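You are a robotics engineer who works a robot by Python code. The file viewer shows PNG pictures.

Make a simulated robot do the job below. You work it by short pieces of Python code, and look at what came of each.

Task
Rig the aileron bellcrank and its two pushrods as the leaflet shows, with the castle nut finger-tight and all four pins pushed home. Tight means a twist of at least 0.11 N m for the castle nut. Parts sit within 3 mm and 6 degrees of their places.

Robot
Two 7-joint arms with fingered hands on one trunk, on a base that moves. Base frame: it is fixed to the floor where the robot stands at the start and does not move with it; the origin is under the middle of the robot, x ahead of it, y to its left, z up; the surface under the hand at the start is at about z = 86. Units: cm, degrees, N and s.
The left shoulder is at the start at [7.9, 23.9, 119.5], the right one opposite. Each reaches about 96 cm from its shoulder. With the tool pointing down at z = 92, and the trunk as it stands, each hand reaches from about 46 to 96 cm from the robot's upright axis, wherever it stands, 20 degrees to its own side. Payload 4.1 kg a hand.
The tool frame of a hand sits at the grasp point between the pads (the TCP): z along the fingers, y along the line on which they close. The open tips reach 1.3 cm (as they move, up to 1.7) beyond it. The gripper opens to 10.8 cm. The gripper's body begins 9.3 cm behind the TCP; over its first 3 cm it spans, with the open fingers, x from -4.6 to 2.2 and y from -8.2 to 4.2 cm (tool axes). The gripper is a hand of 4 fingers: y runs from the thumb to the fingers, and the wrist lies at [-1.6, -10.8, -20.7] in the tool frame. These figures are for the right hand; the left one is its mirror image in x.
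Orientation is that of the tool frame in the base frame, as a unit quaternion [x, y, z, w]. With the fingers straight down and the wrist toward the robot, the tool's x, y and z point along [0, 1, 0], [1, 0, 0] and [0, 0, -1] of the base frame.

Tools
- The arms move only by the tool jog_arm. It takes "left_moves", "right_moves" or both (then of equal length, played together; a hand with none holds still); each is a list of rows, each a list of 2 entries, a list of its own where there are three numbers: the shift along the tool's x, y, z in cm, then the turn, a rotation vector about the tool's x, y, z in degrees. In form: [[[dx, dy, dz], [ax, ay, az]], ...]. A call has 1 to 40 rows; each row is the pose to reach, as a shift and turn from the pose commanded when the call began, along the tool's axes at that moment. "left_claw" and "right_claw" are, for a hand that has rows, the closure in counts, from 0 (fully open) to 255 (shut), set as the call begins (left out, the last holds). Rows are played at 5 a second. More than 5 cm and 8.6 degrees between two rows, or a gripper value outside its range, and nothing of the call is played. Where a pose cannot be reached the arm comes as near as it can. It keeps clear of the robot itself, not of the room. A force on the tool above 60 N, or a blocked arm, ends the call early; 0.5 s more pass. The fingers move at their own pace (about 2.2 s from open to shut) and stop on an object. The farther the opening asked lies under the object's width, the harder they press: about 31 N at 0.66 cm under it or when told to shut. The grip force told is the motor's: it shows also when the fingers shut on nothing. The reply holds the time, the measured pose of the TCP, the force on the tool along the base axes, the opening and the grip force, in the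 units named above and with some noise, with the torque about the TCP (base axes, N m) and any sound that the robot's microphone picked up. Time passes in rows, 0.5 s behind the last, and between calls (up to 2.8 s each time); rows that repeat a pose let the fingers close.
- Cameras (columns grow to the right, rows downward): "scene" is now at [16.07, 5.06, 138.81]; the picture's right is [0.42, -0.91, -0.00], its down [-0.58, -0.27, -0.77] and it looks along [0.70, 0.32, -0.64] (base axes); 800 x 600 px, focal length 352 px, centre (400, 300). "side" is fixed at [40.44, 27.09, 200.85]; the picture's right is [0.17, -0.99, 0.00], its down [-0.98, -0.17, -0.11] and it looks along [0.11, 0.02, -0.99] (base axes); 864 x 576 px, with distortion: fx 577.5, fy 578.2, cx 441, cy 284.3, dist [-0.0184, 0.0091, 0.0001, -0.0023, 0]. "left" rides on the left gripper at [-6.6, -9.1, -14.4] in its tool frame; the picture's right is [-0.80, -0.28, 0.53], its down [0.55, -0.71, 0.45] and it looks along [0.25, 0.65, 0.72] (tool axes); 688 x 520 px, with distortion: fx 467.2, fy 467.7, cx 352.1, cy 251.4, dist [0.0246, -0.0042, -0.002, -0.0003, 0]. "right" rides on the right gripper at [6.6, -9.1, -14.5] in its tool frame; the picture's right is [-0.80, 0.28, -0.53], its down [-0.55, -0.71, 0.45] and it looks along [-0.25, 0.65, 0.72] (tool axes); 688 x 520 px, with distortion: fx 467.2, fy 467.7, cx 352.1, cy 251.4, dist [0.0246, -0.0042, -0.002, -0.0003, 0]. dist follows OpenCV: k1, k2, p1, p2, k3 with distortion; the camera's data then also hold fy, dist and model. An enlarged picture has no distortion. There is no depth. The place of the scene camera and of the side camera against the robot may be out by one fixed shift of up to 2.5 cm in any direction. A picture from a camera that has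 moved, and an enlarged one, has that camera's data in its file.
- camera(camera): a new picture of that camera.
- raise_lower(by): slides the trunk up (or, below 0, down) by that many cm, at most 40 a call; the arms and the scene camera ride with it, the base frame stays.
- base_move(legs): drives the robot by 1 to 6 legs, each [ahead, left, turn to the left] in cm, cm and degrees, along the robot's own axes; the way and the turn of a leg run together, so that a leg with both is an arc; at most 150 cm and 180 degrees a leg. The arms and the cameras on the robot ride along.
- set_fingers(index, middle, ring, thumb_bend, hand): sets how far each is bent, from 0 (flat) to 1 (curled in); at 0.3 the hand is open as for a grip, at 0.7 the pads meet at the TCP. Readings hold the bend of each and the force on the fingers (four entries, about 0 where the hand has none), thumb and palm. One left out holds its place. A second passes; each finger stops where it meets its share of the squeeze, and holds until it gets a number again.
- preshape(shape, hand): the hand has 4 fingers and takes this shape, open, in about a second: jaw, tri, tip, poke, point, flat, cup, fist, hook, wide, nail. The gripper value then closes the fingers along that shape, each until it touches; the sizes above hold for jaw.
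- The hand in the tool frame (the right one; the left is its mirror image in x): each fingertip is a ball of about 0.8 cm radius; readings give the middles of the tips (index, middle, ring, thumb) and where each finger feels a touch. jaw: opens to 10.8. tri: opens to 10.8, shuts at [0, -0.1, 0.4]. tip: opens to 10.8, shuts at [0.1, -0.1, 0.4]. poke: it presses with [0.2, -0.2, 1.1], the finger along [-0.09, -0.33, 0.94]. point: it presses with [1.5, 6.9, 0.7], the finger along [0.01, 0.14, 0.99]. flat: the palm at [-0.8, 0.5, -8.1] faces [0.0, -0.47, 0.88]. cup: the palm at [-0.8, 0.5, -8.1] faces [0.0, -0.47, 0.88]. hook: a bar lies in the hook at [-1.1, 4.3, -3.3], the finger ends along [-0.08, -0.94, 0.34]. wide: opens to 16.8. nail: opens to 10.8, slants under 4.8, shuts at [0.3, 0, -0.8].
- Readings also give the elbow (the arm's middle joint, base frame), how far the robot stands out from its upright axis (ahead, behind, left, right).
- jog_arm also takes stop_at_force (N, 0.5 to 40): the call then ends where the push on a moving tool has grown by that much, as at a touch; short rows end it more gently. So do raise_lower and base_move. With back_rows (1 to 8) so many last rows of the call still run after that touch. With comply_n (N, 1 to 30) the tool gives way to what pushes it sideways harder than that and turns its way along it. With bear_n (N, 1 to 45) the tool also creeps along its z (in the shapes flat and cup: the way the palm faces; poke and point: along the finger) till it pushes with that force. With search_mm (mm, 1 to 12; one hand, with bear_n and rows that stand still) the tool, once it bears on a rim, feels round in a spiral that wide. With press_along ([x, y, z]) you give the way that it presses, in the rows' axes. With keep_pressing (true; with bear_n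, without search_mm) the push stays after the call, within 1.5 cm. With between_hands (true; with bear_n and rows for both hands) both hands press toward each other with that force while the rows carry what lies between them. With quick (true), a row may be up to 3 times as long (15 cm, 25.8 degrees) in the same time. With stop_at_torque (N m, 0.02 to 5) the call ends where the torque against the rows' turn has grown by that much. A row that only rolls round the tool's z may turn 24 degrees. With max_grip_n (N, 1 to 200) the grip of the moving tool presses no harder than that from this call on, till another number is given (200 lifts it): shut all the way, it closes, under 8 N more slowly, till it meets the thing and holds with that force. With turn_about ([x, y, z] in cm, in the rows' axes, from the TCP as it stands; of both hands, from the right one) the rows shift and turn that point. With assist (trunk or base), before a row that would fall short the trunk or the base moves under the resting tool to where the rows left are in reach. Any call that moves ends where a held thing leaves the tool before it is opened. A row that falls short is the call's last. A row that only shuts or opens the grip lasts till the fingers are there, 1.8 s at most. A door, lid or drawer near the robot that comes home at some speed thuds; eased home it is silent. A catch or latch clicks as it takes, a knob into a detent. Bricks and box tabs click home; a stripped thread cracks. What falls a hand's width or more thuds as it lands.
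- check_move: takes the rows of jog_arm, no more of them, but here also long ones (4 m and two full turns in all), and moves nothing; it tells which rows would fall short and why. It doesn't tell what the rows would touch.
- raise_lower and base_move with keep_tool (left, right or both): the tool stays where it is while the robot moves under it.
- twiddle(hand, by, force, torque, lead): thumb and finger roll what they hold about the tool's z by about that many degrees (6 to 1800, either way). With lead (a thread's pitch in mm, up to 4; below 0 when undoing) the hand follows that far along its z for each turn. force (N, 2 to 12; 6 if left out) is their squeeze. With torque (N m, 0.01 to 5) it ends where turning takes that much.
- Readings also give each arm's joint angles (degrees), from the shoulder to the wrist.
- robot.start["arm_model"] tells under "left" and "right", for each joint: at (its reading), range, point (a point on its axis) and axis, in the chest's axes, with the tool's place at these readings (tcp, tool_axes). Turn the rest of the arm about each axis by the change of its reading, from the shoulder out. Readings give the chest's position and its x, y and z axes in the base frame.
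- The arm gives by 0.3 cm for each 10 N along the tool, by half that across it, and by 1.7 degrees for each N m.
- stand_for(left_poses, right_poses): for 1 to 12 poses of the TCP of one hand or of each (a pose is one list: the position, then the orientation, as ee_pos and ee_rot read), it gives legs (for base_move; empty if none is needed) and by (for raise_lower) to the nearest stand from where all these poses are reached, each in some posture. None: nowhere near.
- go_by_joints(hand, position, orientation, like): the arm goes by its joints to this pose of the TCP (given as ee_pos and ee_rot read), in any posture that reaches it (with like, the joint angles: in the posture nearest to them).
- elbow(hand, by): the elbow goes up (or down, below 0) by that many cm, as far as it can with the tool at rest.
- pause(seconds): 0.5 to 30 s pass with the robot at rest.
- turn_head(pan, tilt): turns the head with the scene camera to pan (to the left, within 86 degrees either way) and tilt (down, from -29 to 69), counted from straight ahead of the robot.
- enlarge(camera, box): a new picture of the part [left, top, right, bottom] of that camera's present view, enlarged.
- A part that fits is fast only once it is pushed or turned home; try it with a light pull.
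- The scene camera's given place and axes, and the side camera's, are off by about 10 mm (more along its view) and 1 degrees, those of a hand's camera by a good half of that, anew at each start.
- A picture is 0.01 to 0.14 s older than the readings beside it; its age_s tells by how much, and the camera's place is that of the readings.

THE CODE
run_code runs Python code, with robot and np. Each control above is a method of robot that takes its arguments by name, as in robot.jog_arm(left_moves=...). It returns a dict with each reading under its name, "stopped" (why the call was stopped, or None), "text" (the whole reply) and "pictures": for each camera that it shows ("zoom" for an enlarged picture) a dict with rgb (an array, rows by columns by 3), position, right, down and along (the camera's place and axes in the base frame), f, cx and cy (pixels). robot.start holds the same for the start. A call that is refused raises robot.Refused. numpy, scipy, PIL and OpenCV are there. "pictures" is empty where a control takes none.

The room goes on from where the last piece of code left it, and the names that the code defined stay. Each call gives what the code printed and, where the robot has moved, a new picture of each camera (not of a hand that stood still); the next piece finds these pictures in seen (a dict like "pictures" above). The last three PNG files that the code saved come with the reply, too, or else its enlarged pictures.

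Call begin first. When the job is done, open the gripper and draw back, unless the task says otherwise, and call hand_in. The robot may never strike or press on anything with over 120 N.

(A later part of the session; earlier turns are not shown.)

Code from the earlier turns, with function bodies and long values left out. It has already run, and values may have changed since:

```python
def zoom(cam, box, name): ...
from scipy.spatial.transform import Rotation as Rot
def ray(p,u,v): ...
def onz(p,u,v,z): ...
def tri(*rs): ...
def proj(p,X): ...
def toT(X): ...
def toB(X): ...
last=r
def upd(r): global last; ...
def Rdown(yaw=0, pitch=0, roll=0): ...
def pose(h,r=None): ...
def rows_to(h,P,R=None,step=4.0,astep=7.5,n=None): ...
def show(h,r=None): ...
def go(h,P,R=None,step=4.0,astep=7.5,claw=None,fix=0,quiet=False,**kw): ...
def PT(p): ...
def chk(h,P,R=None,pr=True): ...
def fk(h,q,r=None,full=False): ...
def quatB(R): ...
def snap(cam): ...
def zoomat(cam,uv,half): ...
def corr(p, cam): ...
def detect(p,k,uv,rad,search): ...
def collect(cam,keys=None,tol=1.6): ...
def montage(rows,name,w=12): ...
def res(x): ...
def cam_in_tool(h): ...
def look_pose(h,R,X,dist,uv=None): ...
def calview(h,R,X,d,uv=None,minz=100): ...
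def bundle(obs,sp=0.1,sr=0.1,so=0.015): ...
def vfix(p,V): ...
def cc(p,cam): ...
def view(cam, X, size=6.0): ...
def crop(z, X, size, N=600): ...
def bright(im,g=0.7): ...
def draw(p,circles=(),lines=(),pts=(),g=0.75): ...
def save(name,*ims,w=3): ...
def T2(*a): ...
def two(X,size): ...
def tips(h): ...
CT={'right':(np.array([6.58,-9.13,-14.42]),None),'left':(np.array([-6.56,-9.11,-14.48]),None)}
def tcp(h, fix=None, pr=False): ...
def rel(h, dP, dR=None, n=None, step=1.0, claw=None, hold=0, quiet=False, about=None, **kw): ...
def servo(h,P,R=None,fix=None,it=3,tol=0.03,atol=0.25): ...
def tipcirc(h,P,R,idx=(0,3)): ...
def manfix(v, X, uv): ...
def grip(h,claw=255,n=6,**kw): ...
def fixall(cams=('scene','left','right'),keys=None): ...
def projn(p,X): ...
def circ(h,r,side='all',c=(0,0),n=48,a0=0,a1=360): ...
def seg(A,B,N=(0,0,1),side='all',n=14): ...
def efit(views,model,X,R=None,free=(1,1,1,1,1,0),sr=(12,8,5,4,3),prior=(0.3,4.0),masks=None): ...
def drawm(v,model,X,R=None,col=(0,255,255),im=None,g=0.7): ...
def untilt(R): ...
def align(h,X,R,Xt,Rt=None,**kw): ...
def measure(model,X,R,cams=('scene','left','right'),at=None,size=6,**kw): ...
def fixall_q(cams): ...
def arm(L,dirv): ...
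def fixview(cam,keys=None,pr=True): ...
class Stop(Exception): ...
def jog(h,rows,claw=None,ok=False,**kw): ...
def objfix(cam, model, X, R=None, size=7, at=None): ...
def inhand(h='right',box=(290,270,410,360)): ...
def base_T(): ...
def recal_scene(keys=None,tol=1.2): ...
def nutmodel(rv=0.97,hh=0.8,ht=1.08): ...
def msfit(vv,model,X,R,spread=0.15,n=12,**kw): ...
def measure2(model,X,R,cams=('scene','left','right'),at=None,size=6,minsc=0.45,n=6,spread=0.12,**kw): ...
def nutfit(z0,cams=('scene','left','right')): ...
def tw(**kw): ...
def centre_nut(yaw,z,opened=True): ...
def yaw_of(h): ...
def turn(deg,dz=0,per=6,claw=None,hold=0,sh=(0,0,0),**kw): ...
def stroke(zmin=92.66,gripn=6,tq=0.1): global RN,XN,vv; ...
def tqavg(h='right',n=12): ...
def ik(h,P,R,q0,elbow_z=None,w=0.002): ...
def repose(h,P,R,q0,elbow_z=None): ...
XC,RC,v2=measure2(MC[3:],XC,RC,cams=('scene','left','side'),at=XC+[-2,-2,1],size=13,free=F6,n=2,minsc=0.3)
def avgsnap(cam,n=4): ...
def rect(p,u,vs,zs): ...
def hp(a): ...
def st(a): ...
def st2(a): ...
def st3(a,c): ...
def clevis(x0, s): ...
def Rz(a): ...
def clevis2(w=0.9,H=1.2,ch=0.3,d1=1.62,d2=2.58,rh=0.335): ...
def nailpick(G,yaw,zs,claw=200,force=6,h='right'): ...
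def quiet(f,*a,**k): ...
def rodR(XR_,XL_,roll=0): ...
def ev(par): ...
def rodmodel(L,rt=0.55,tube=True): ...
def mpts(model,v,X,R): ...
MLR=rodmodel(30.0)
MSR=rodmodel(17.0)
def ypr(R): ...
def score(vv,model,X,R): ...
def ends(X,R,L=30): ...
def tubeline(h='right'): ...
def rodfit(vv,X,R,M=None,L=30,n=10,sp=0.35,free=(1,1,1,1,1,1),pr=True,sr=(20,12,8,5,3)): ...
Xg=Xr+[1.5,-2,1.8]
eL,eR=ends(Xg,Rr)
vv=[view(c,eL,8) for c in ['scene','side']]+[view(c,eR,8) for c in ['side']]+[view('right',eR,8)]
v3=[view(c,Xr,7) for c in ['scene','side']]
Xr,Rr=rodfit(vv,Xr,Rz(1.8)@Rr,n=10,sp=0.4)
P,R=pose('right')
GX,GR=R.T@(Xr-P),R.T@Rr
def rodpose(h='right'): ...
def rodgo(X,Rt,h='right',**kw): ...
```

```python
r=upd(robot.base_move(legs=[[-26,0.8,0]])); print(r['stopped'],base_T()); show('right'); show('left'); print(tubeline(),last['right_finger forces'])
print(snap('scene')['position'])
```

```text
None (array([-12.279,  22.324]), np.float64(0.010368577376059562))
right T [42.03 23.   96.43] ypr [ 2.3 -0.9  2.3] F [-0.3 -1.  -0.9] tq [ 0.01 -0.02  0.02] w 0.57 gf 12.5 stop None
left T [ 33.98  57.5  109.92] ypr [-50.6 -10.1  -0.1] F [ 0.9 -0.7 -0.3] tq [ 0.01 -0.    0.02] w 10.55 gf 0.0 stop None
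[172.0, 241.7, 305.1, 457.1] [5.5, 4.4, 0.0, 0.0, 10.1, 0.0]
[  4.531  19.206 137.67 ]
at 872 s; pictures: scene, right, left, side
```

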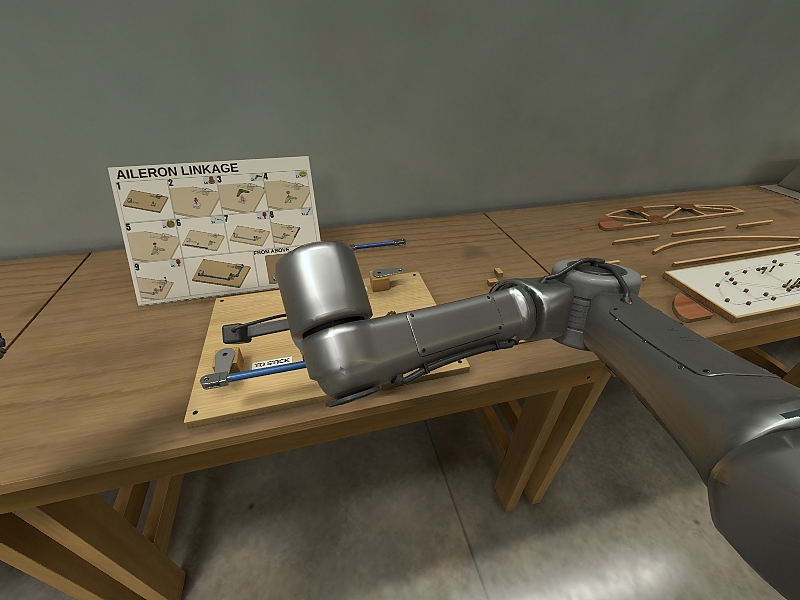

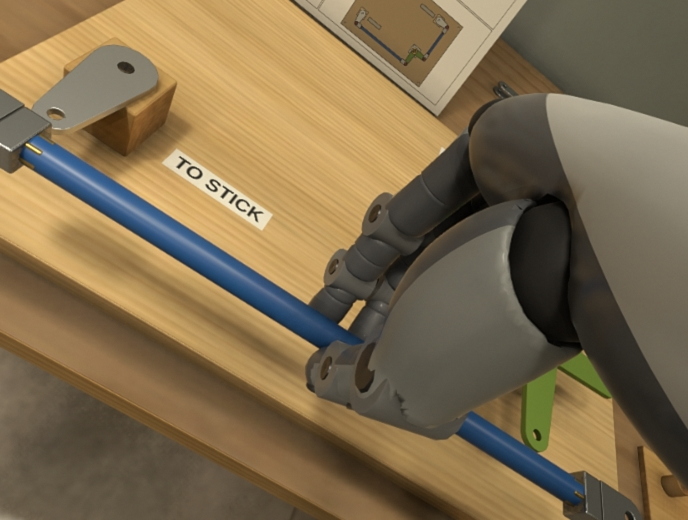

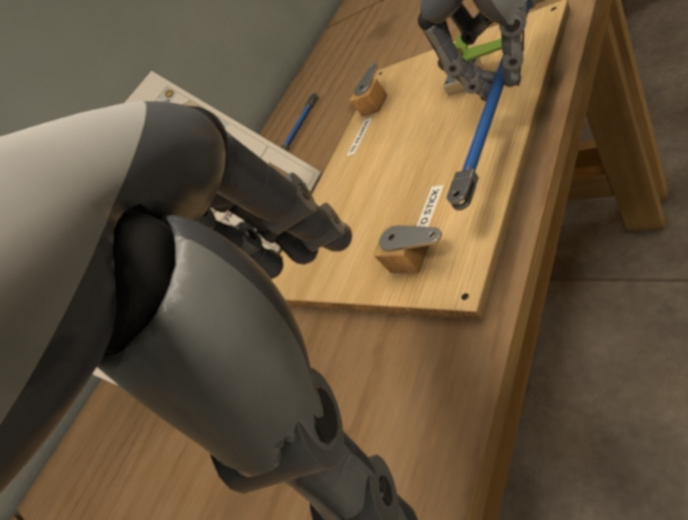

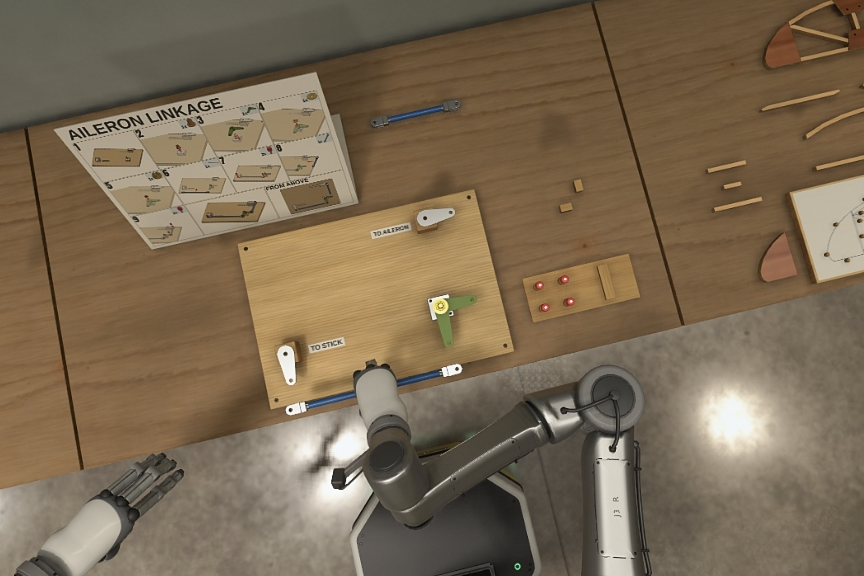

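```python
rodgo([43.0,23.25,92.0],Rz(90),step=1.0); print(tubeline())
Rl=Rdown(-92,-44)
Pl=look_pose('left',Rl,[44.5,23,95.2],45,uv=(490,250)); print(Pl, Pl+Rl@CT['left'][0], Pl+Rl@np.array([0.7,-6.1,0.2]), Pl+Rl@np.array([1.6,-10.8,-20.7]))
r=chk('left',Pl,Rl)
```

```text
right T [42.89 23.08 92.25] ypr [ 2.7 -0.6  2.3] F [-0.6 -0.8 -0.6] tq [ 0.01 -0.02  0.02] w 0.55 gf 12.0 stop None
[173.1, 242.5, 305.6, 456.7]
[ 51.532  50.023 101.149] [ 45.556  66.854 105.237] [52.38  54.245 96.768] [ 53.904  72.102 108.537]
every row is in reach
left fingertips at the last pose, as now bent (base frame): [[28.1, 61.9, 104.8], [29.9, 62.3, 105.3], [31.4, 63.2, 105.6], [26.3, 70.6, 96.9]]
at 873 s; pictures: scene, right, side
```

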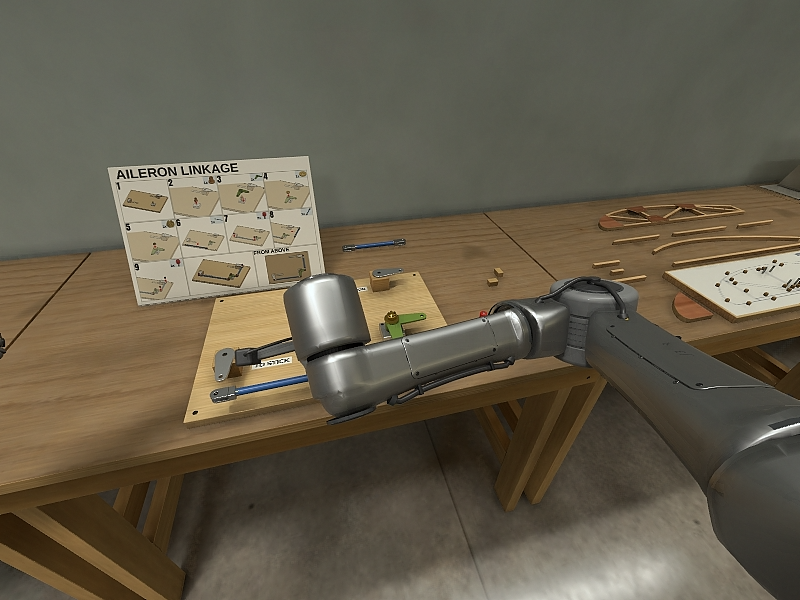

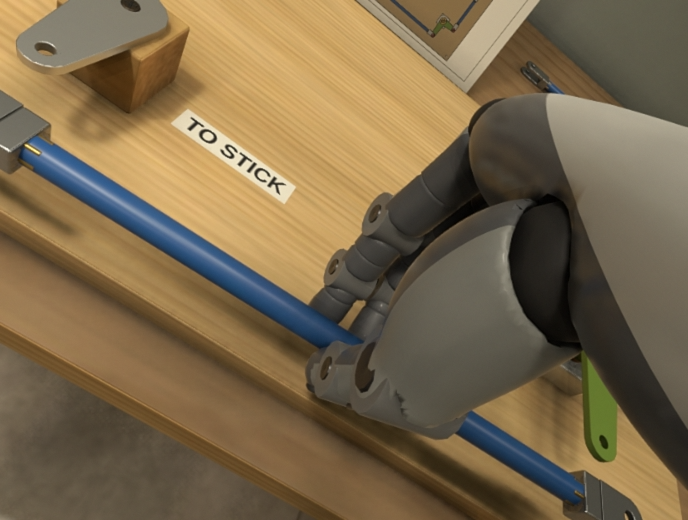

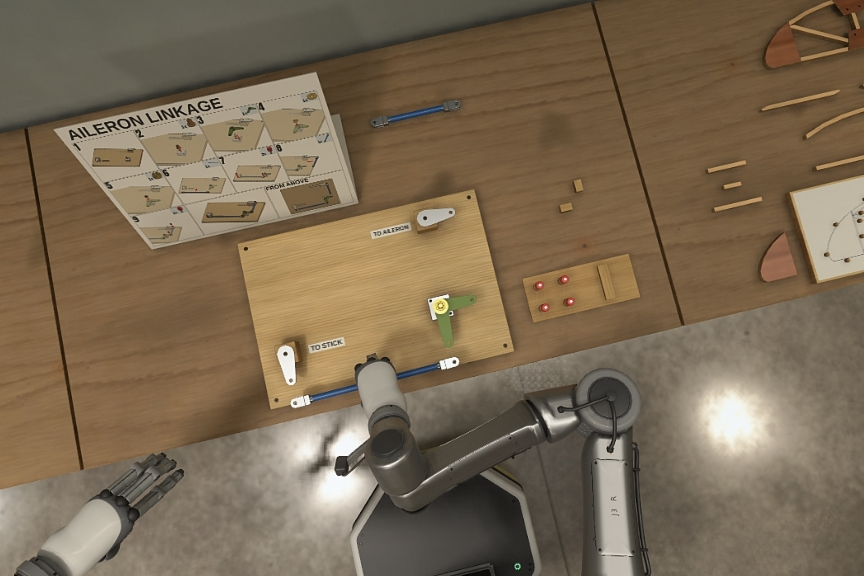

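```python
go('left',Pl,Rl,step=3,astep=6); print(toT(last['left_elbow']),last['left_joint angles'],tubeline())
fixall(['scene','left','right'])
SK=np.array([46.634,38.221,91.79]); FHo=np.array([46.619,8.278,91.71])
vA=[view(c,[44.8,37.5,91.6],8) for c in ['scene','side','left']]
vB=[view(c,[44.8,9,91.6],8) for c in ['right','side','left']]
save('b.png',*vA,*vB)
```

```text
left T [ 51.36  49.94 101.19] ypr [-92.1 -44.3   0. ] F [-0.6 -0.2 -1.4] tq [ 0.01 -0.    0.02] w 10.55 gf 0.0 stop None
[20.388 69.318 99.8  ] [39.3, 43.1, 3.6, 77.1, 122.9, -96.2, -60.4] [172.7, 242.1, 305.3, 456.5]
fix scene ['cBR', 'cBL', 'cFL', 's1', 'spiv'] of 5 [ 0.047 -0.09  -0.027] [0.005 0.02  0.005] chi 5.0
fix left ['cFL', 'spiv'] of 2 [ 0.065  0.009 -0.081] [ 0.022 -0.079 -0.033] chi 4.4
fix right [] of 0 [0. 0. 0.] [0. 0. 0.] chi 0.0
at 876 s; pictures: scene, left, side, b.png
```

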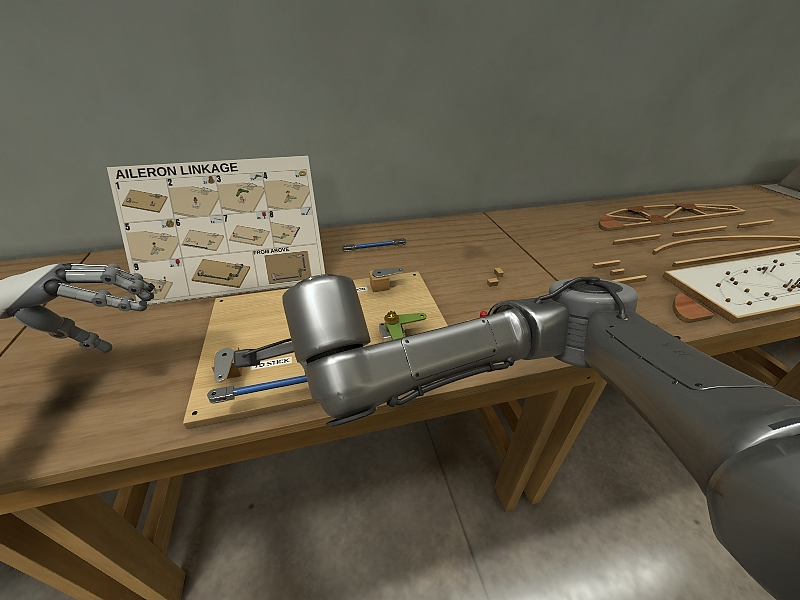

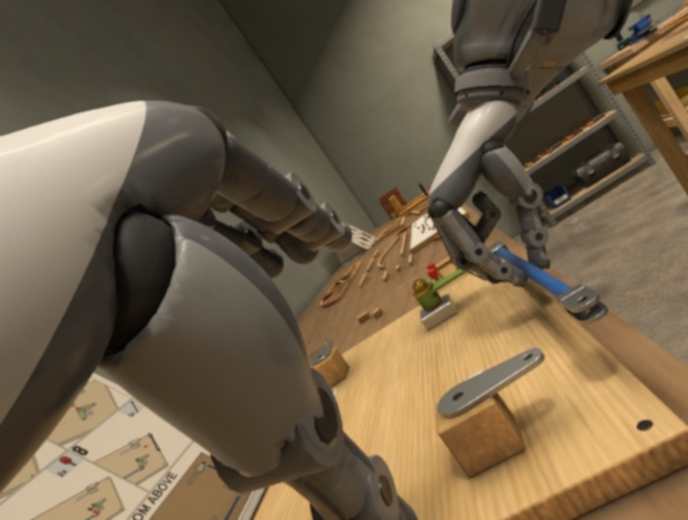

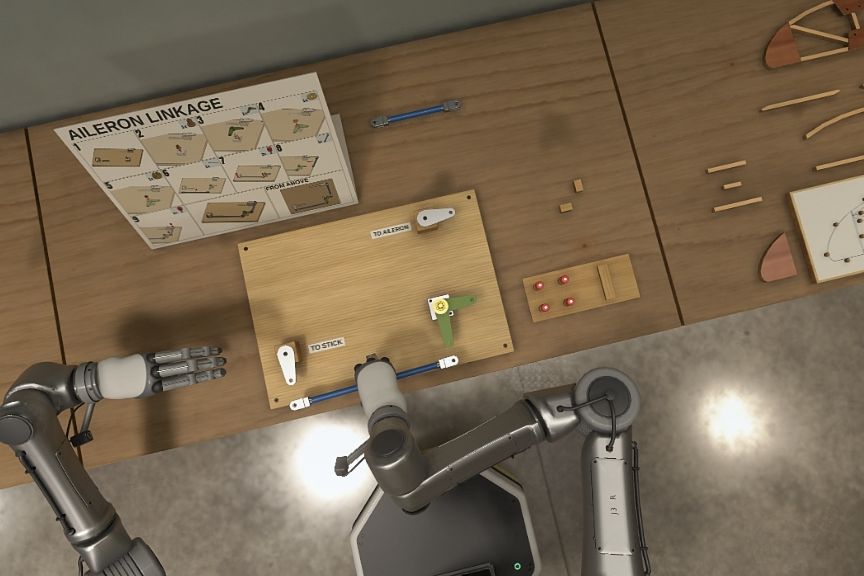

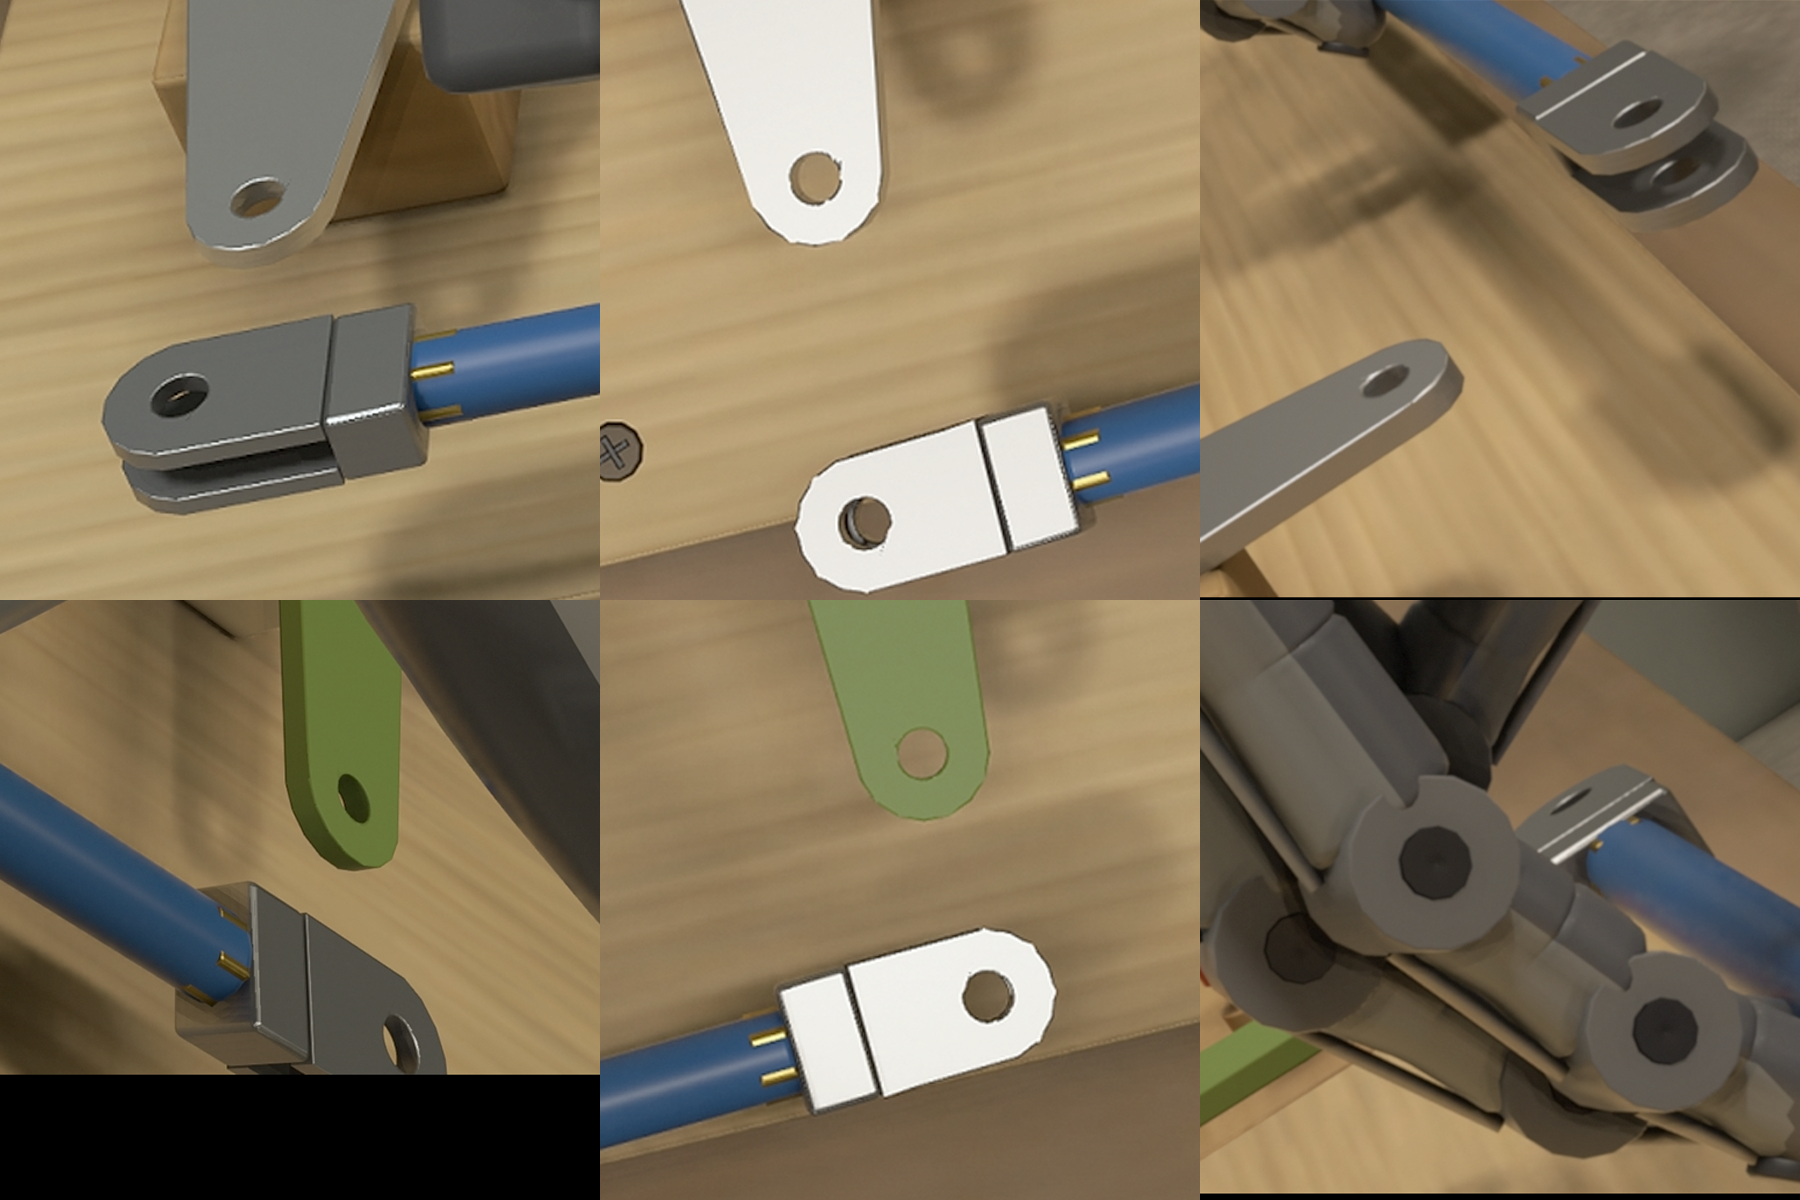

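```python
def tipmodel(sl,x1=2.6,x0=0.3,r=0.89,tip=True):
    # plate tip: origin hole centre on the top face, +x toward the pivot
    M=[circ(0,.335,n=20),circ(0,r,n=16,a0=100,a1=260),circ(-.4,r,'front',n=16,a0=100,a1=260)] if tip else []
    c=np.sqrt(1+sl*sl)
    for y in (1,-1):
        M.append(seg([x0,y*(r*c+sl*x0),0],[x1,y*(r*c+sl*x1),0],n=12))
        M.append(seg([x0,y*(r*c+sl*x0),-.4],[x1,y*(r*c+sl*x1),-.4],[0,y,0],'front',n=12))
    return M
best=[]
for sl in (0.16,0.18,0.2,0.22):
    M=tipmodel(sl); X1,R1=quiet(efit,vA,M,SK,np.eye(3),free=(1,1,1,0,0,1)); print(sl,X1.round(3),ypr(R1),np.round(score(vA,M,X1,R1),2))
for sl in (0.06,0.08,0.1):
    M=tipmodel(sl); X1,R1=quiet(efit,vB[1:2],M,FHo,Rz(-0.6),free=(1,1,0,0,0,1)); print(sl,X1.round(3),ypr(R1),np.round(score(vB[1:2],M,X1,R1),2))
print(XC,ypr(RC))
```

```text
0.16 [46.635 38.232 91.752] [0.7 0.  0. ] [0.94 0.93 0.97]
0.18 [46.637 38.234 91.745] [-2.58  0.    0.  ] [0.85 0.85 0.91]
0.2 [46.634 38.232 91.749] [-3.48  0.    0.  ] [0.85 0.84 0.9 ]
0.22 [46.635 38.233 91.749] [-4.38  0.    0.  ] [0.82 0.83 0.86]
0.06 [46.603  8.283 91.71 ] [-1.28  0.    0.  ] [0.99]
0.08 [46.602  8.276 91.71 ] [-1.27  0.    0.  ] [0.99]
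0.1 [46.605  8.277 91.71 ] [-2.44  0.    0.  ] [0.94]
[53.638  8.178 90.034] [-0.89 -0.67  0.29]
at 876 s; pictures: none, as the robot has not moved
```

```python
for sl in (0.12,0.135,0.15):
    M=tipmodel(sl); X1,R1=quiet(efit,vA,M,SK,np.eye(3),free=(1,1,1,0,0,1)); print(sl,X1.round(3),ypr(R1),np.round(score(vA,M,X1,R1),2))
MH=tipmodel(0.145); MA=tipmodel(0.075)
SK,RSK=efit(vA,MH,SK,np.eye(3),free=(1,1,1,0,0,1))
FHo=np.array([46.603,8.279,91.70]); RFH=Rz(-1.0)
def pfix(v,M,X,R,sr=(20,12,8,5,3),minsc=0.55):
    Xr_,_=quiet(efit,[v],M,X,R,free=(1,1,0,0,0,0),sr=sr,prior=(0.5,4)); sc=score([v],M,Xr_,R)[0]
    if sc>minsc: v['position']=v['position']-(Xr_-X)
    v['fix']=((Xr_-X)[:2].round(3),round(sc,2)); return v
for v in vA: pfix(v,MH,SK,RSK)
for v in vB[:2]: pfix(v,MA,FHo,RFH)
print([v.get('fix') for v in vA+vB])
Xg,Rg=rodpose()
Xr,Rr=rodfit(vA+vB,Xg+[-0.1,0,0],Rz(1.8)@Rg,n=12,sp=0.4)
def ov(vA,vB,Xr,Rr,name='b.png'):
    save(name,*[drawm(v,MH,SK,RSK,(255,0,255),drawm(v,MLR,Xr,Rr)) for v in vA],*[drawm(v,MA,FHo,RFH,(255,0,255),drawm(v,MLR,Xr,Rr)) for v in vB])
ov(vA,vB,Xr,Rr)
```

```text
0.12 [46.634 38.231 91.749] [0.74 0.   0.  ] [0.85 0.94 0.97]
0.135 [46.633 38.234 91.75 ] [-0.24  0.    0.  ] [0.98 0.97 0.98]
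0.15 [46.636 38.233 91.751] [0.06 0.   0.  ] [0.98 0.97 0.98]
fit [46.636 38.233 91.75 ] rot [ 0.    0.   -0.17] inl 209 / 242
[(array([-0.004,  0.001]), 0.97), (array([ 0.017, -0.004]), 0.97), (array([-0.01 , -0.002]), 0.98), (array([ 0.117, -0.279]), 1.0), (array([ 0.002, -0.002]), 0.99), None]
rod [42.719 23.162 92.401] [92.28 -0.5  -0.05] L [42.124 38.149 92.532] R [43.315  8.174 92.269] [0.91 0.99 0.87 0.34 1.   0.33]
at 876 s; pictures: b.png
```

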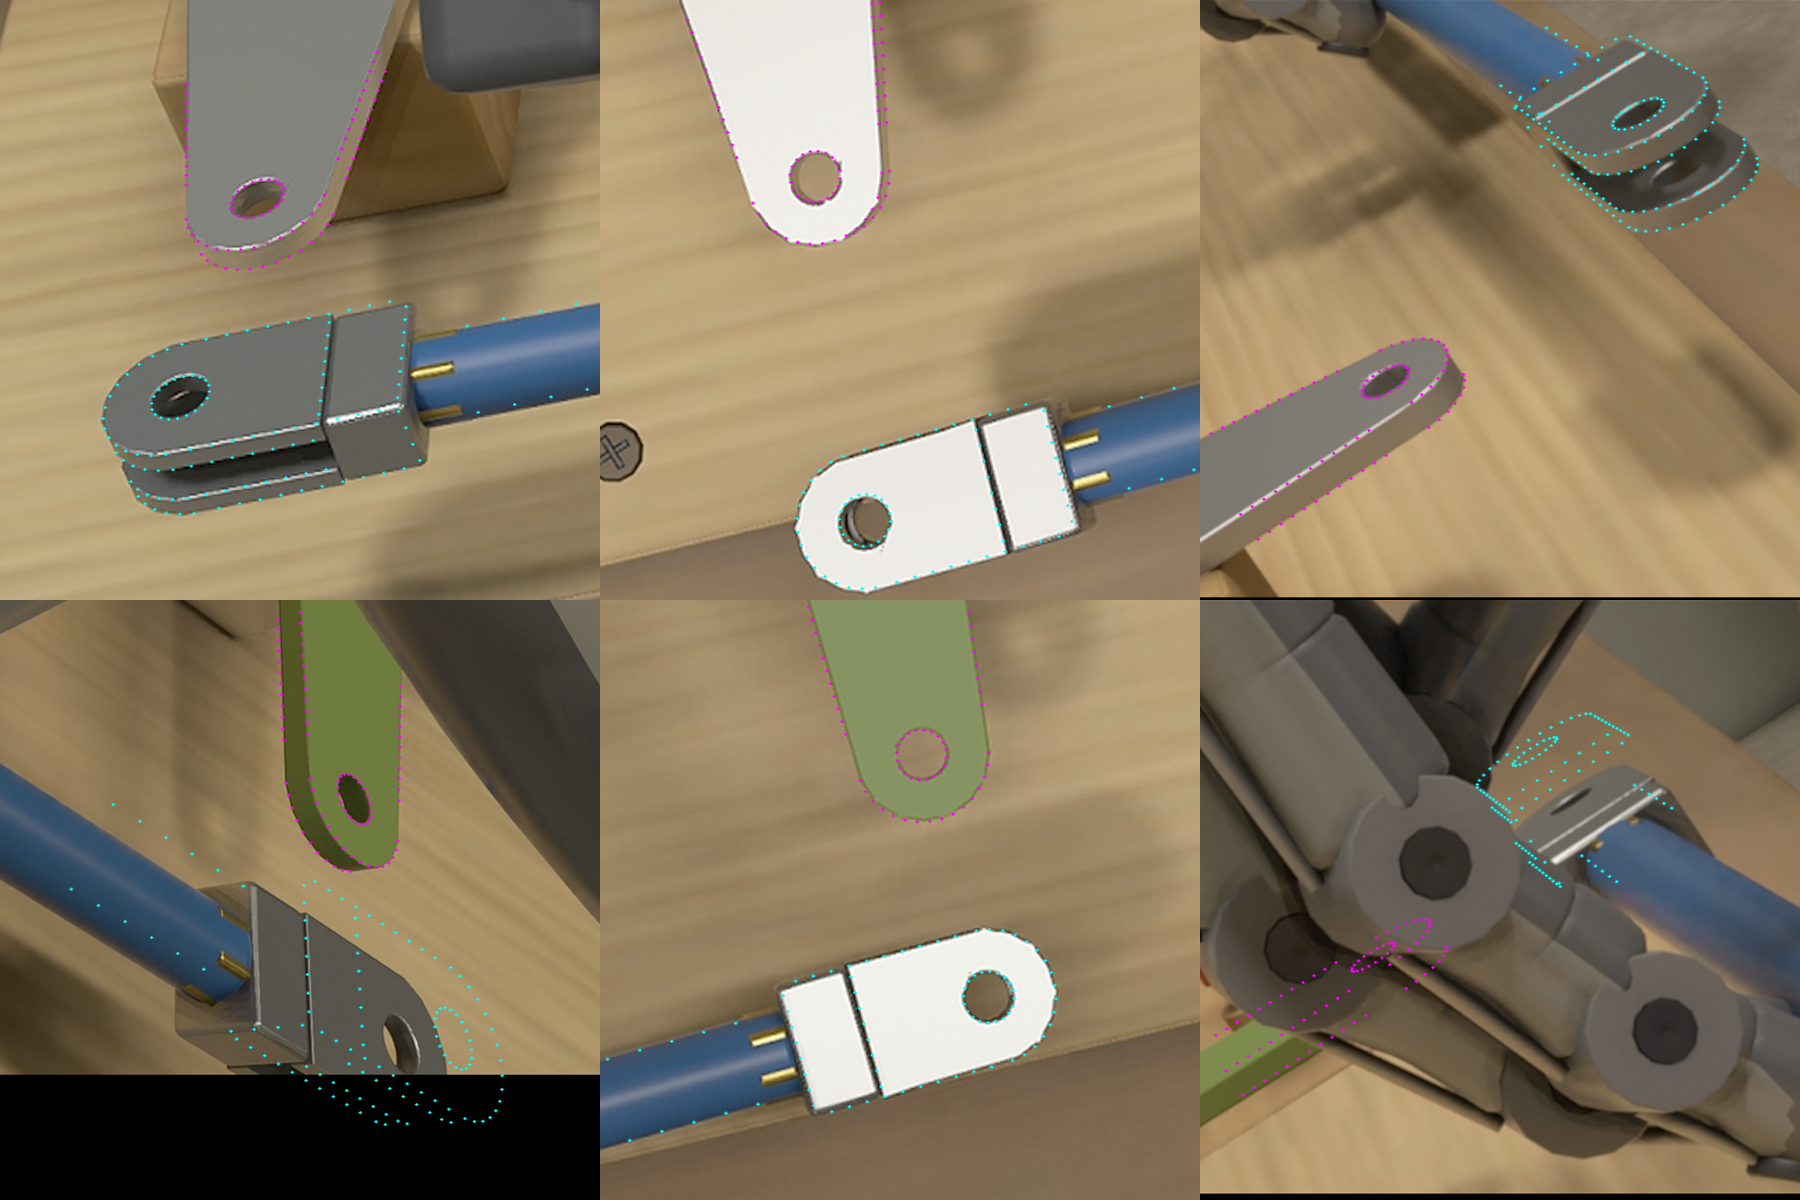

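```python
def rodfit2(vA,vB,X,R,L=30,zr=0.9):
    M=MLR if L>20 else MSR
    X,R=rodfit(vA+vB,X,R,L=L,n=6,sp=0.3,pr=False)
    for it in range(2):
        for s,vs in ((1,vA),(-1,vB)):
            a=X+R[:,0]*L/2; b=X-R[:,0]*L/2; best=None
            for dz in np.arange(-zr,zr+.01,0.04):
                a2=a+[0,0,dz*(s>0)]; b2=b+[0,0,dz*(s<0)]; R2=rodR(b2,a2,ypr(R)[2]); sc=sum(score(vs,M,(a2+b2)/2,R2))
                if best is None or sc>best[0]: best=(sc,(a2+b2)/2,R2)
            X,R=best[1:]
        X,R=rodfit(vA+vB,X,R,L=L,n=1 if it else 4,sp=0.1,pr=it>0,sr=(12,8,5,3)); zr=0.3
    return X,R
MA2=tipmodel(0.075,x0=2.2,x1=4.2,tip=False)
vB[2]=view('left',[46.0,9,91.6],8); pfix(vB[2],MA2,FHo,RFH,sr=(12,8,5,3),minsc=0.4); print(vB[2]['fix'])
Xr,Rr=rodfit2(vA,vB,Xr,Rr,zr=1.2)
ov(vA,vB,Xr,Rr)
```

```text
(array([0.75 , 0.251]), 1.0)
rod [42.715 23.179 92.032] [92.23 -1.89 -0.2 ] L [42.131 38.159 92.527] R [43.3    8.199 91.537] [0.97 0.99 0.92 0.98 1.   0.36]
at 876 s; pictures: b.png
```

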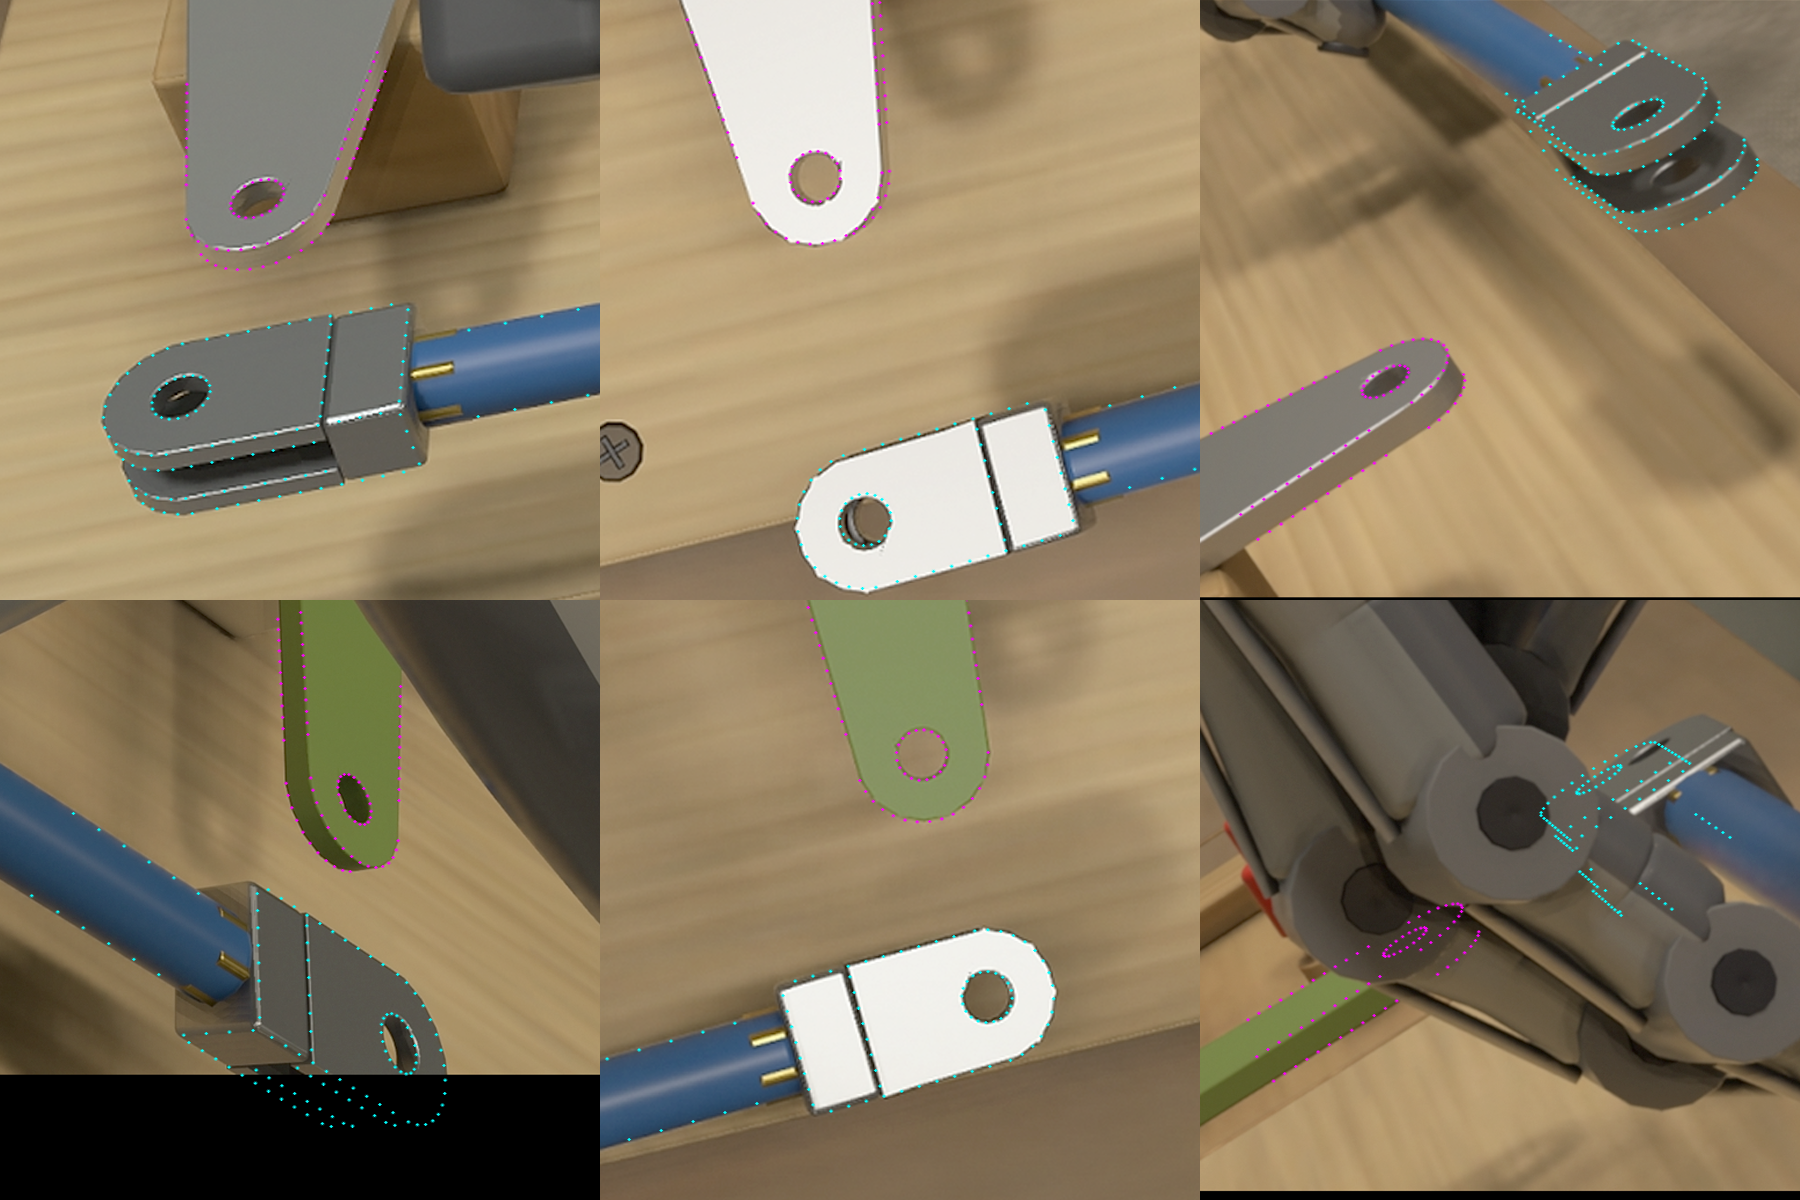

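```python
TL=SK-[0,0,0.2]; TR=FHo-[0,0,0.2]; TL[1]+=0.02; TR[1]-=0.02
def mrod(Xg,Rg,pic=True):
    a=Xg+Rg[:,0]*15; b=Xg-Rg[:,0]*15
    cA=(a+TL)/2+[0.3,-0.7,0]; cB=(b+TR)/2+[0.3,0.7,0]
    vA=[pfix(view(c,cA,7.5),MHc,SK,RSK) for c in ['scene','side','left']]
    vB=[pfix(view(c,cB,7.5),MAc,FHo,RFH,sr=(30,20,12,8,5,3)) for c in ['right','side']]
    print([v.get('fix') for v in vA+vB])
    X,R=rodfit2(vA,vB,Xg,Rg,zr=0.6)
    print('   off L',(X+R[:,0]*15-TL).round(3),'R',(X-R[:,0]*15-TR).round(3),'roll',ypr(R)[2])
    if pic: ov(vA,vB,X,R)
    global vlast; vlast=vA+vB
    return X,R
MHc,MAc=MH,MA
def rodto(X,R,duL,duR=None,dz=0,gain=1.0,**kw):
    duR=duL if duR is None else duR
    a=TL+[duL,0,dz]; b=TR+[duR,0,dz]; Xt=(a+b)/2; Rt=rodR(b,a,0)
    Xt=X+(Xt-X)*np.array([1,gain,gain]); Rt=Rot.from_rotvec(Rot.from_matrix(Rt@R.T).as_rotvec()*(gain+1)/2).as_matrix()@R
    return align('right',X,R,Xt,Rt,**kw)
Xg,Rg=rodto(Xr,Rr,-2.5,step=0.4)
Xr,Rr=mrod(Xg,Rg)
```

```text
right T [44.33 23.28 92.03] ypr [ 0.7 -0.5  0.5] F [-0.1 -0.1 -1. ] tq [ 0.01 -0.   -0.02] w 0.67 gf 12.0 stop None
[(array([0.03 , 0.063]), 0.92), (array([ 0.024, -0.002]), 0.99), (array([ 0.071, -0.025]), 0.98), (array([ 0.335, -0.131]), 0.95), (array([0.015, 0.016]), 0.99)]
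rod [44.225 23.291 91.635] [90.29 -0.11  0.32] L [44.148 38.291 91.666] R [44.302  8.291 91.605] [0.96 1.   0.96 0.97 1.  ]
   off L [-2.488  0.037  0.115] R [-2.301  0.032  0.105] roll 0.32
at 877 s; pictures: scene, right, side, b.png
```

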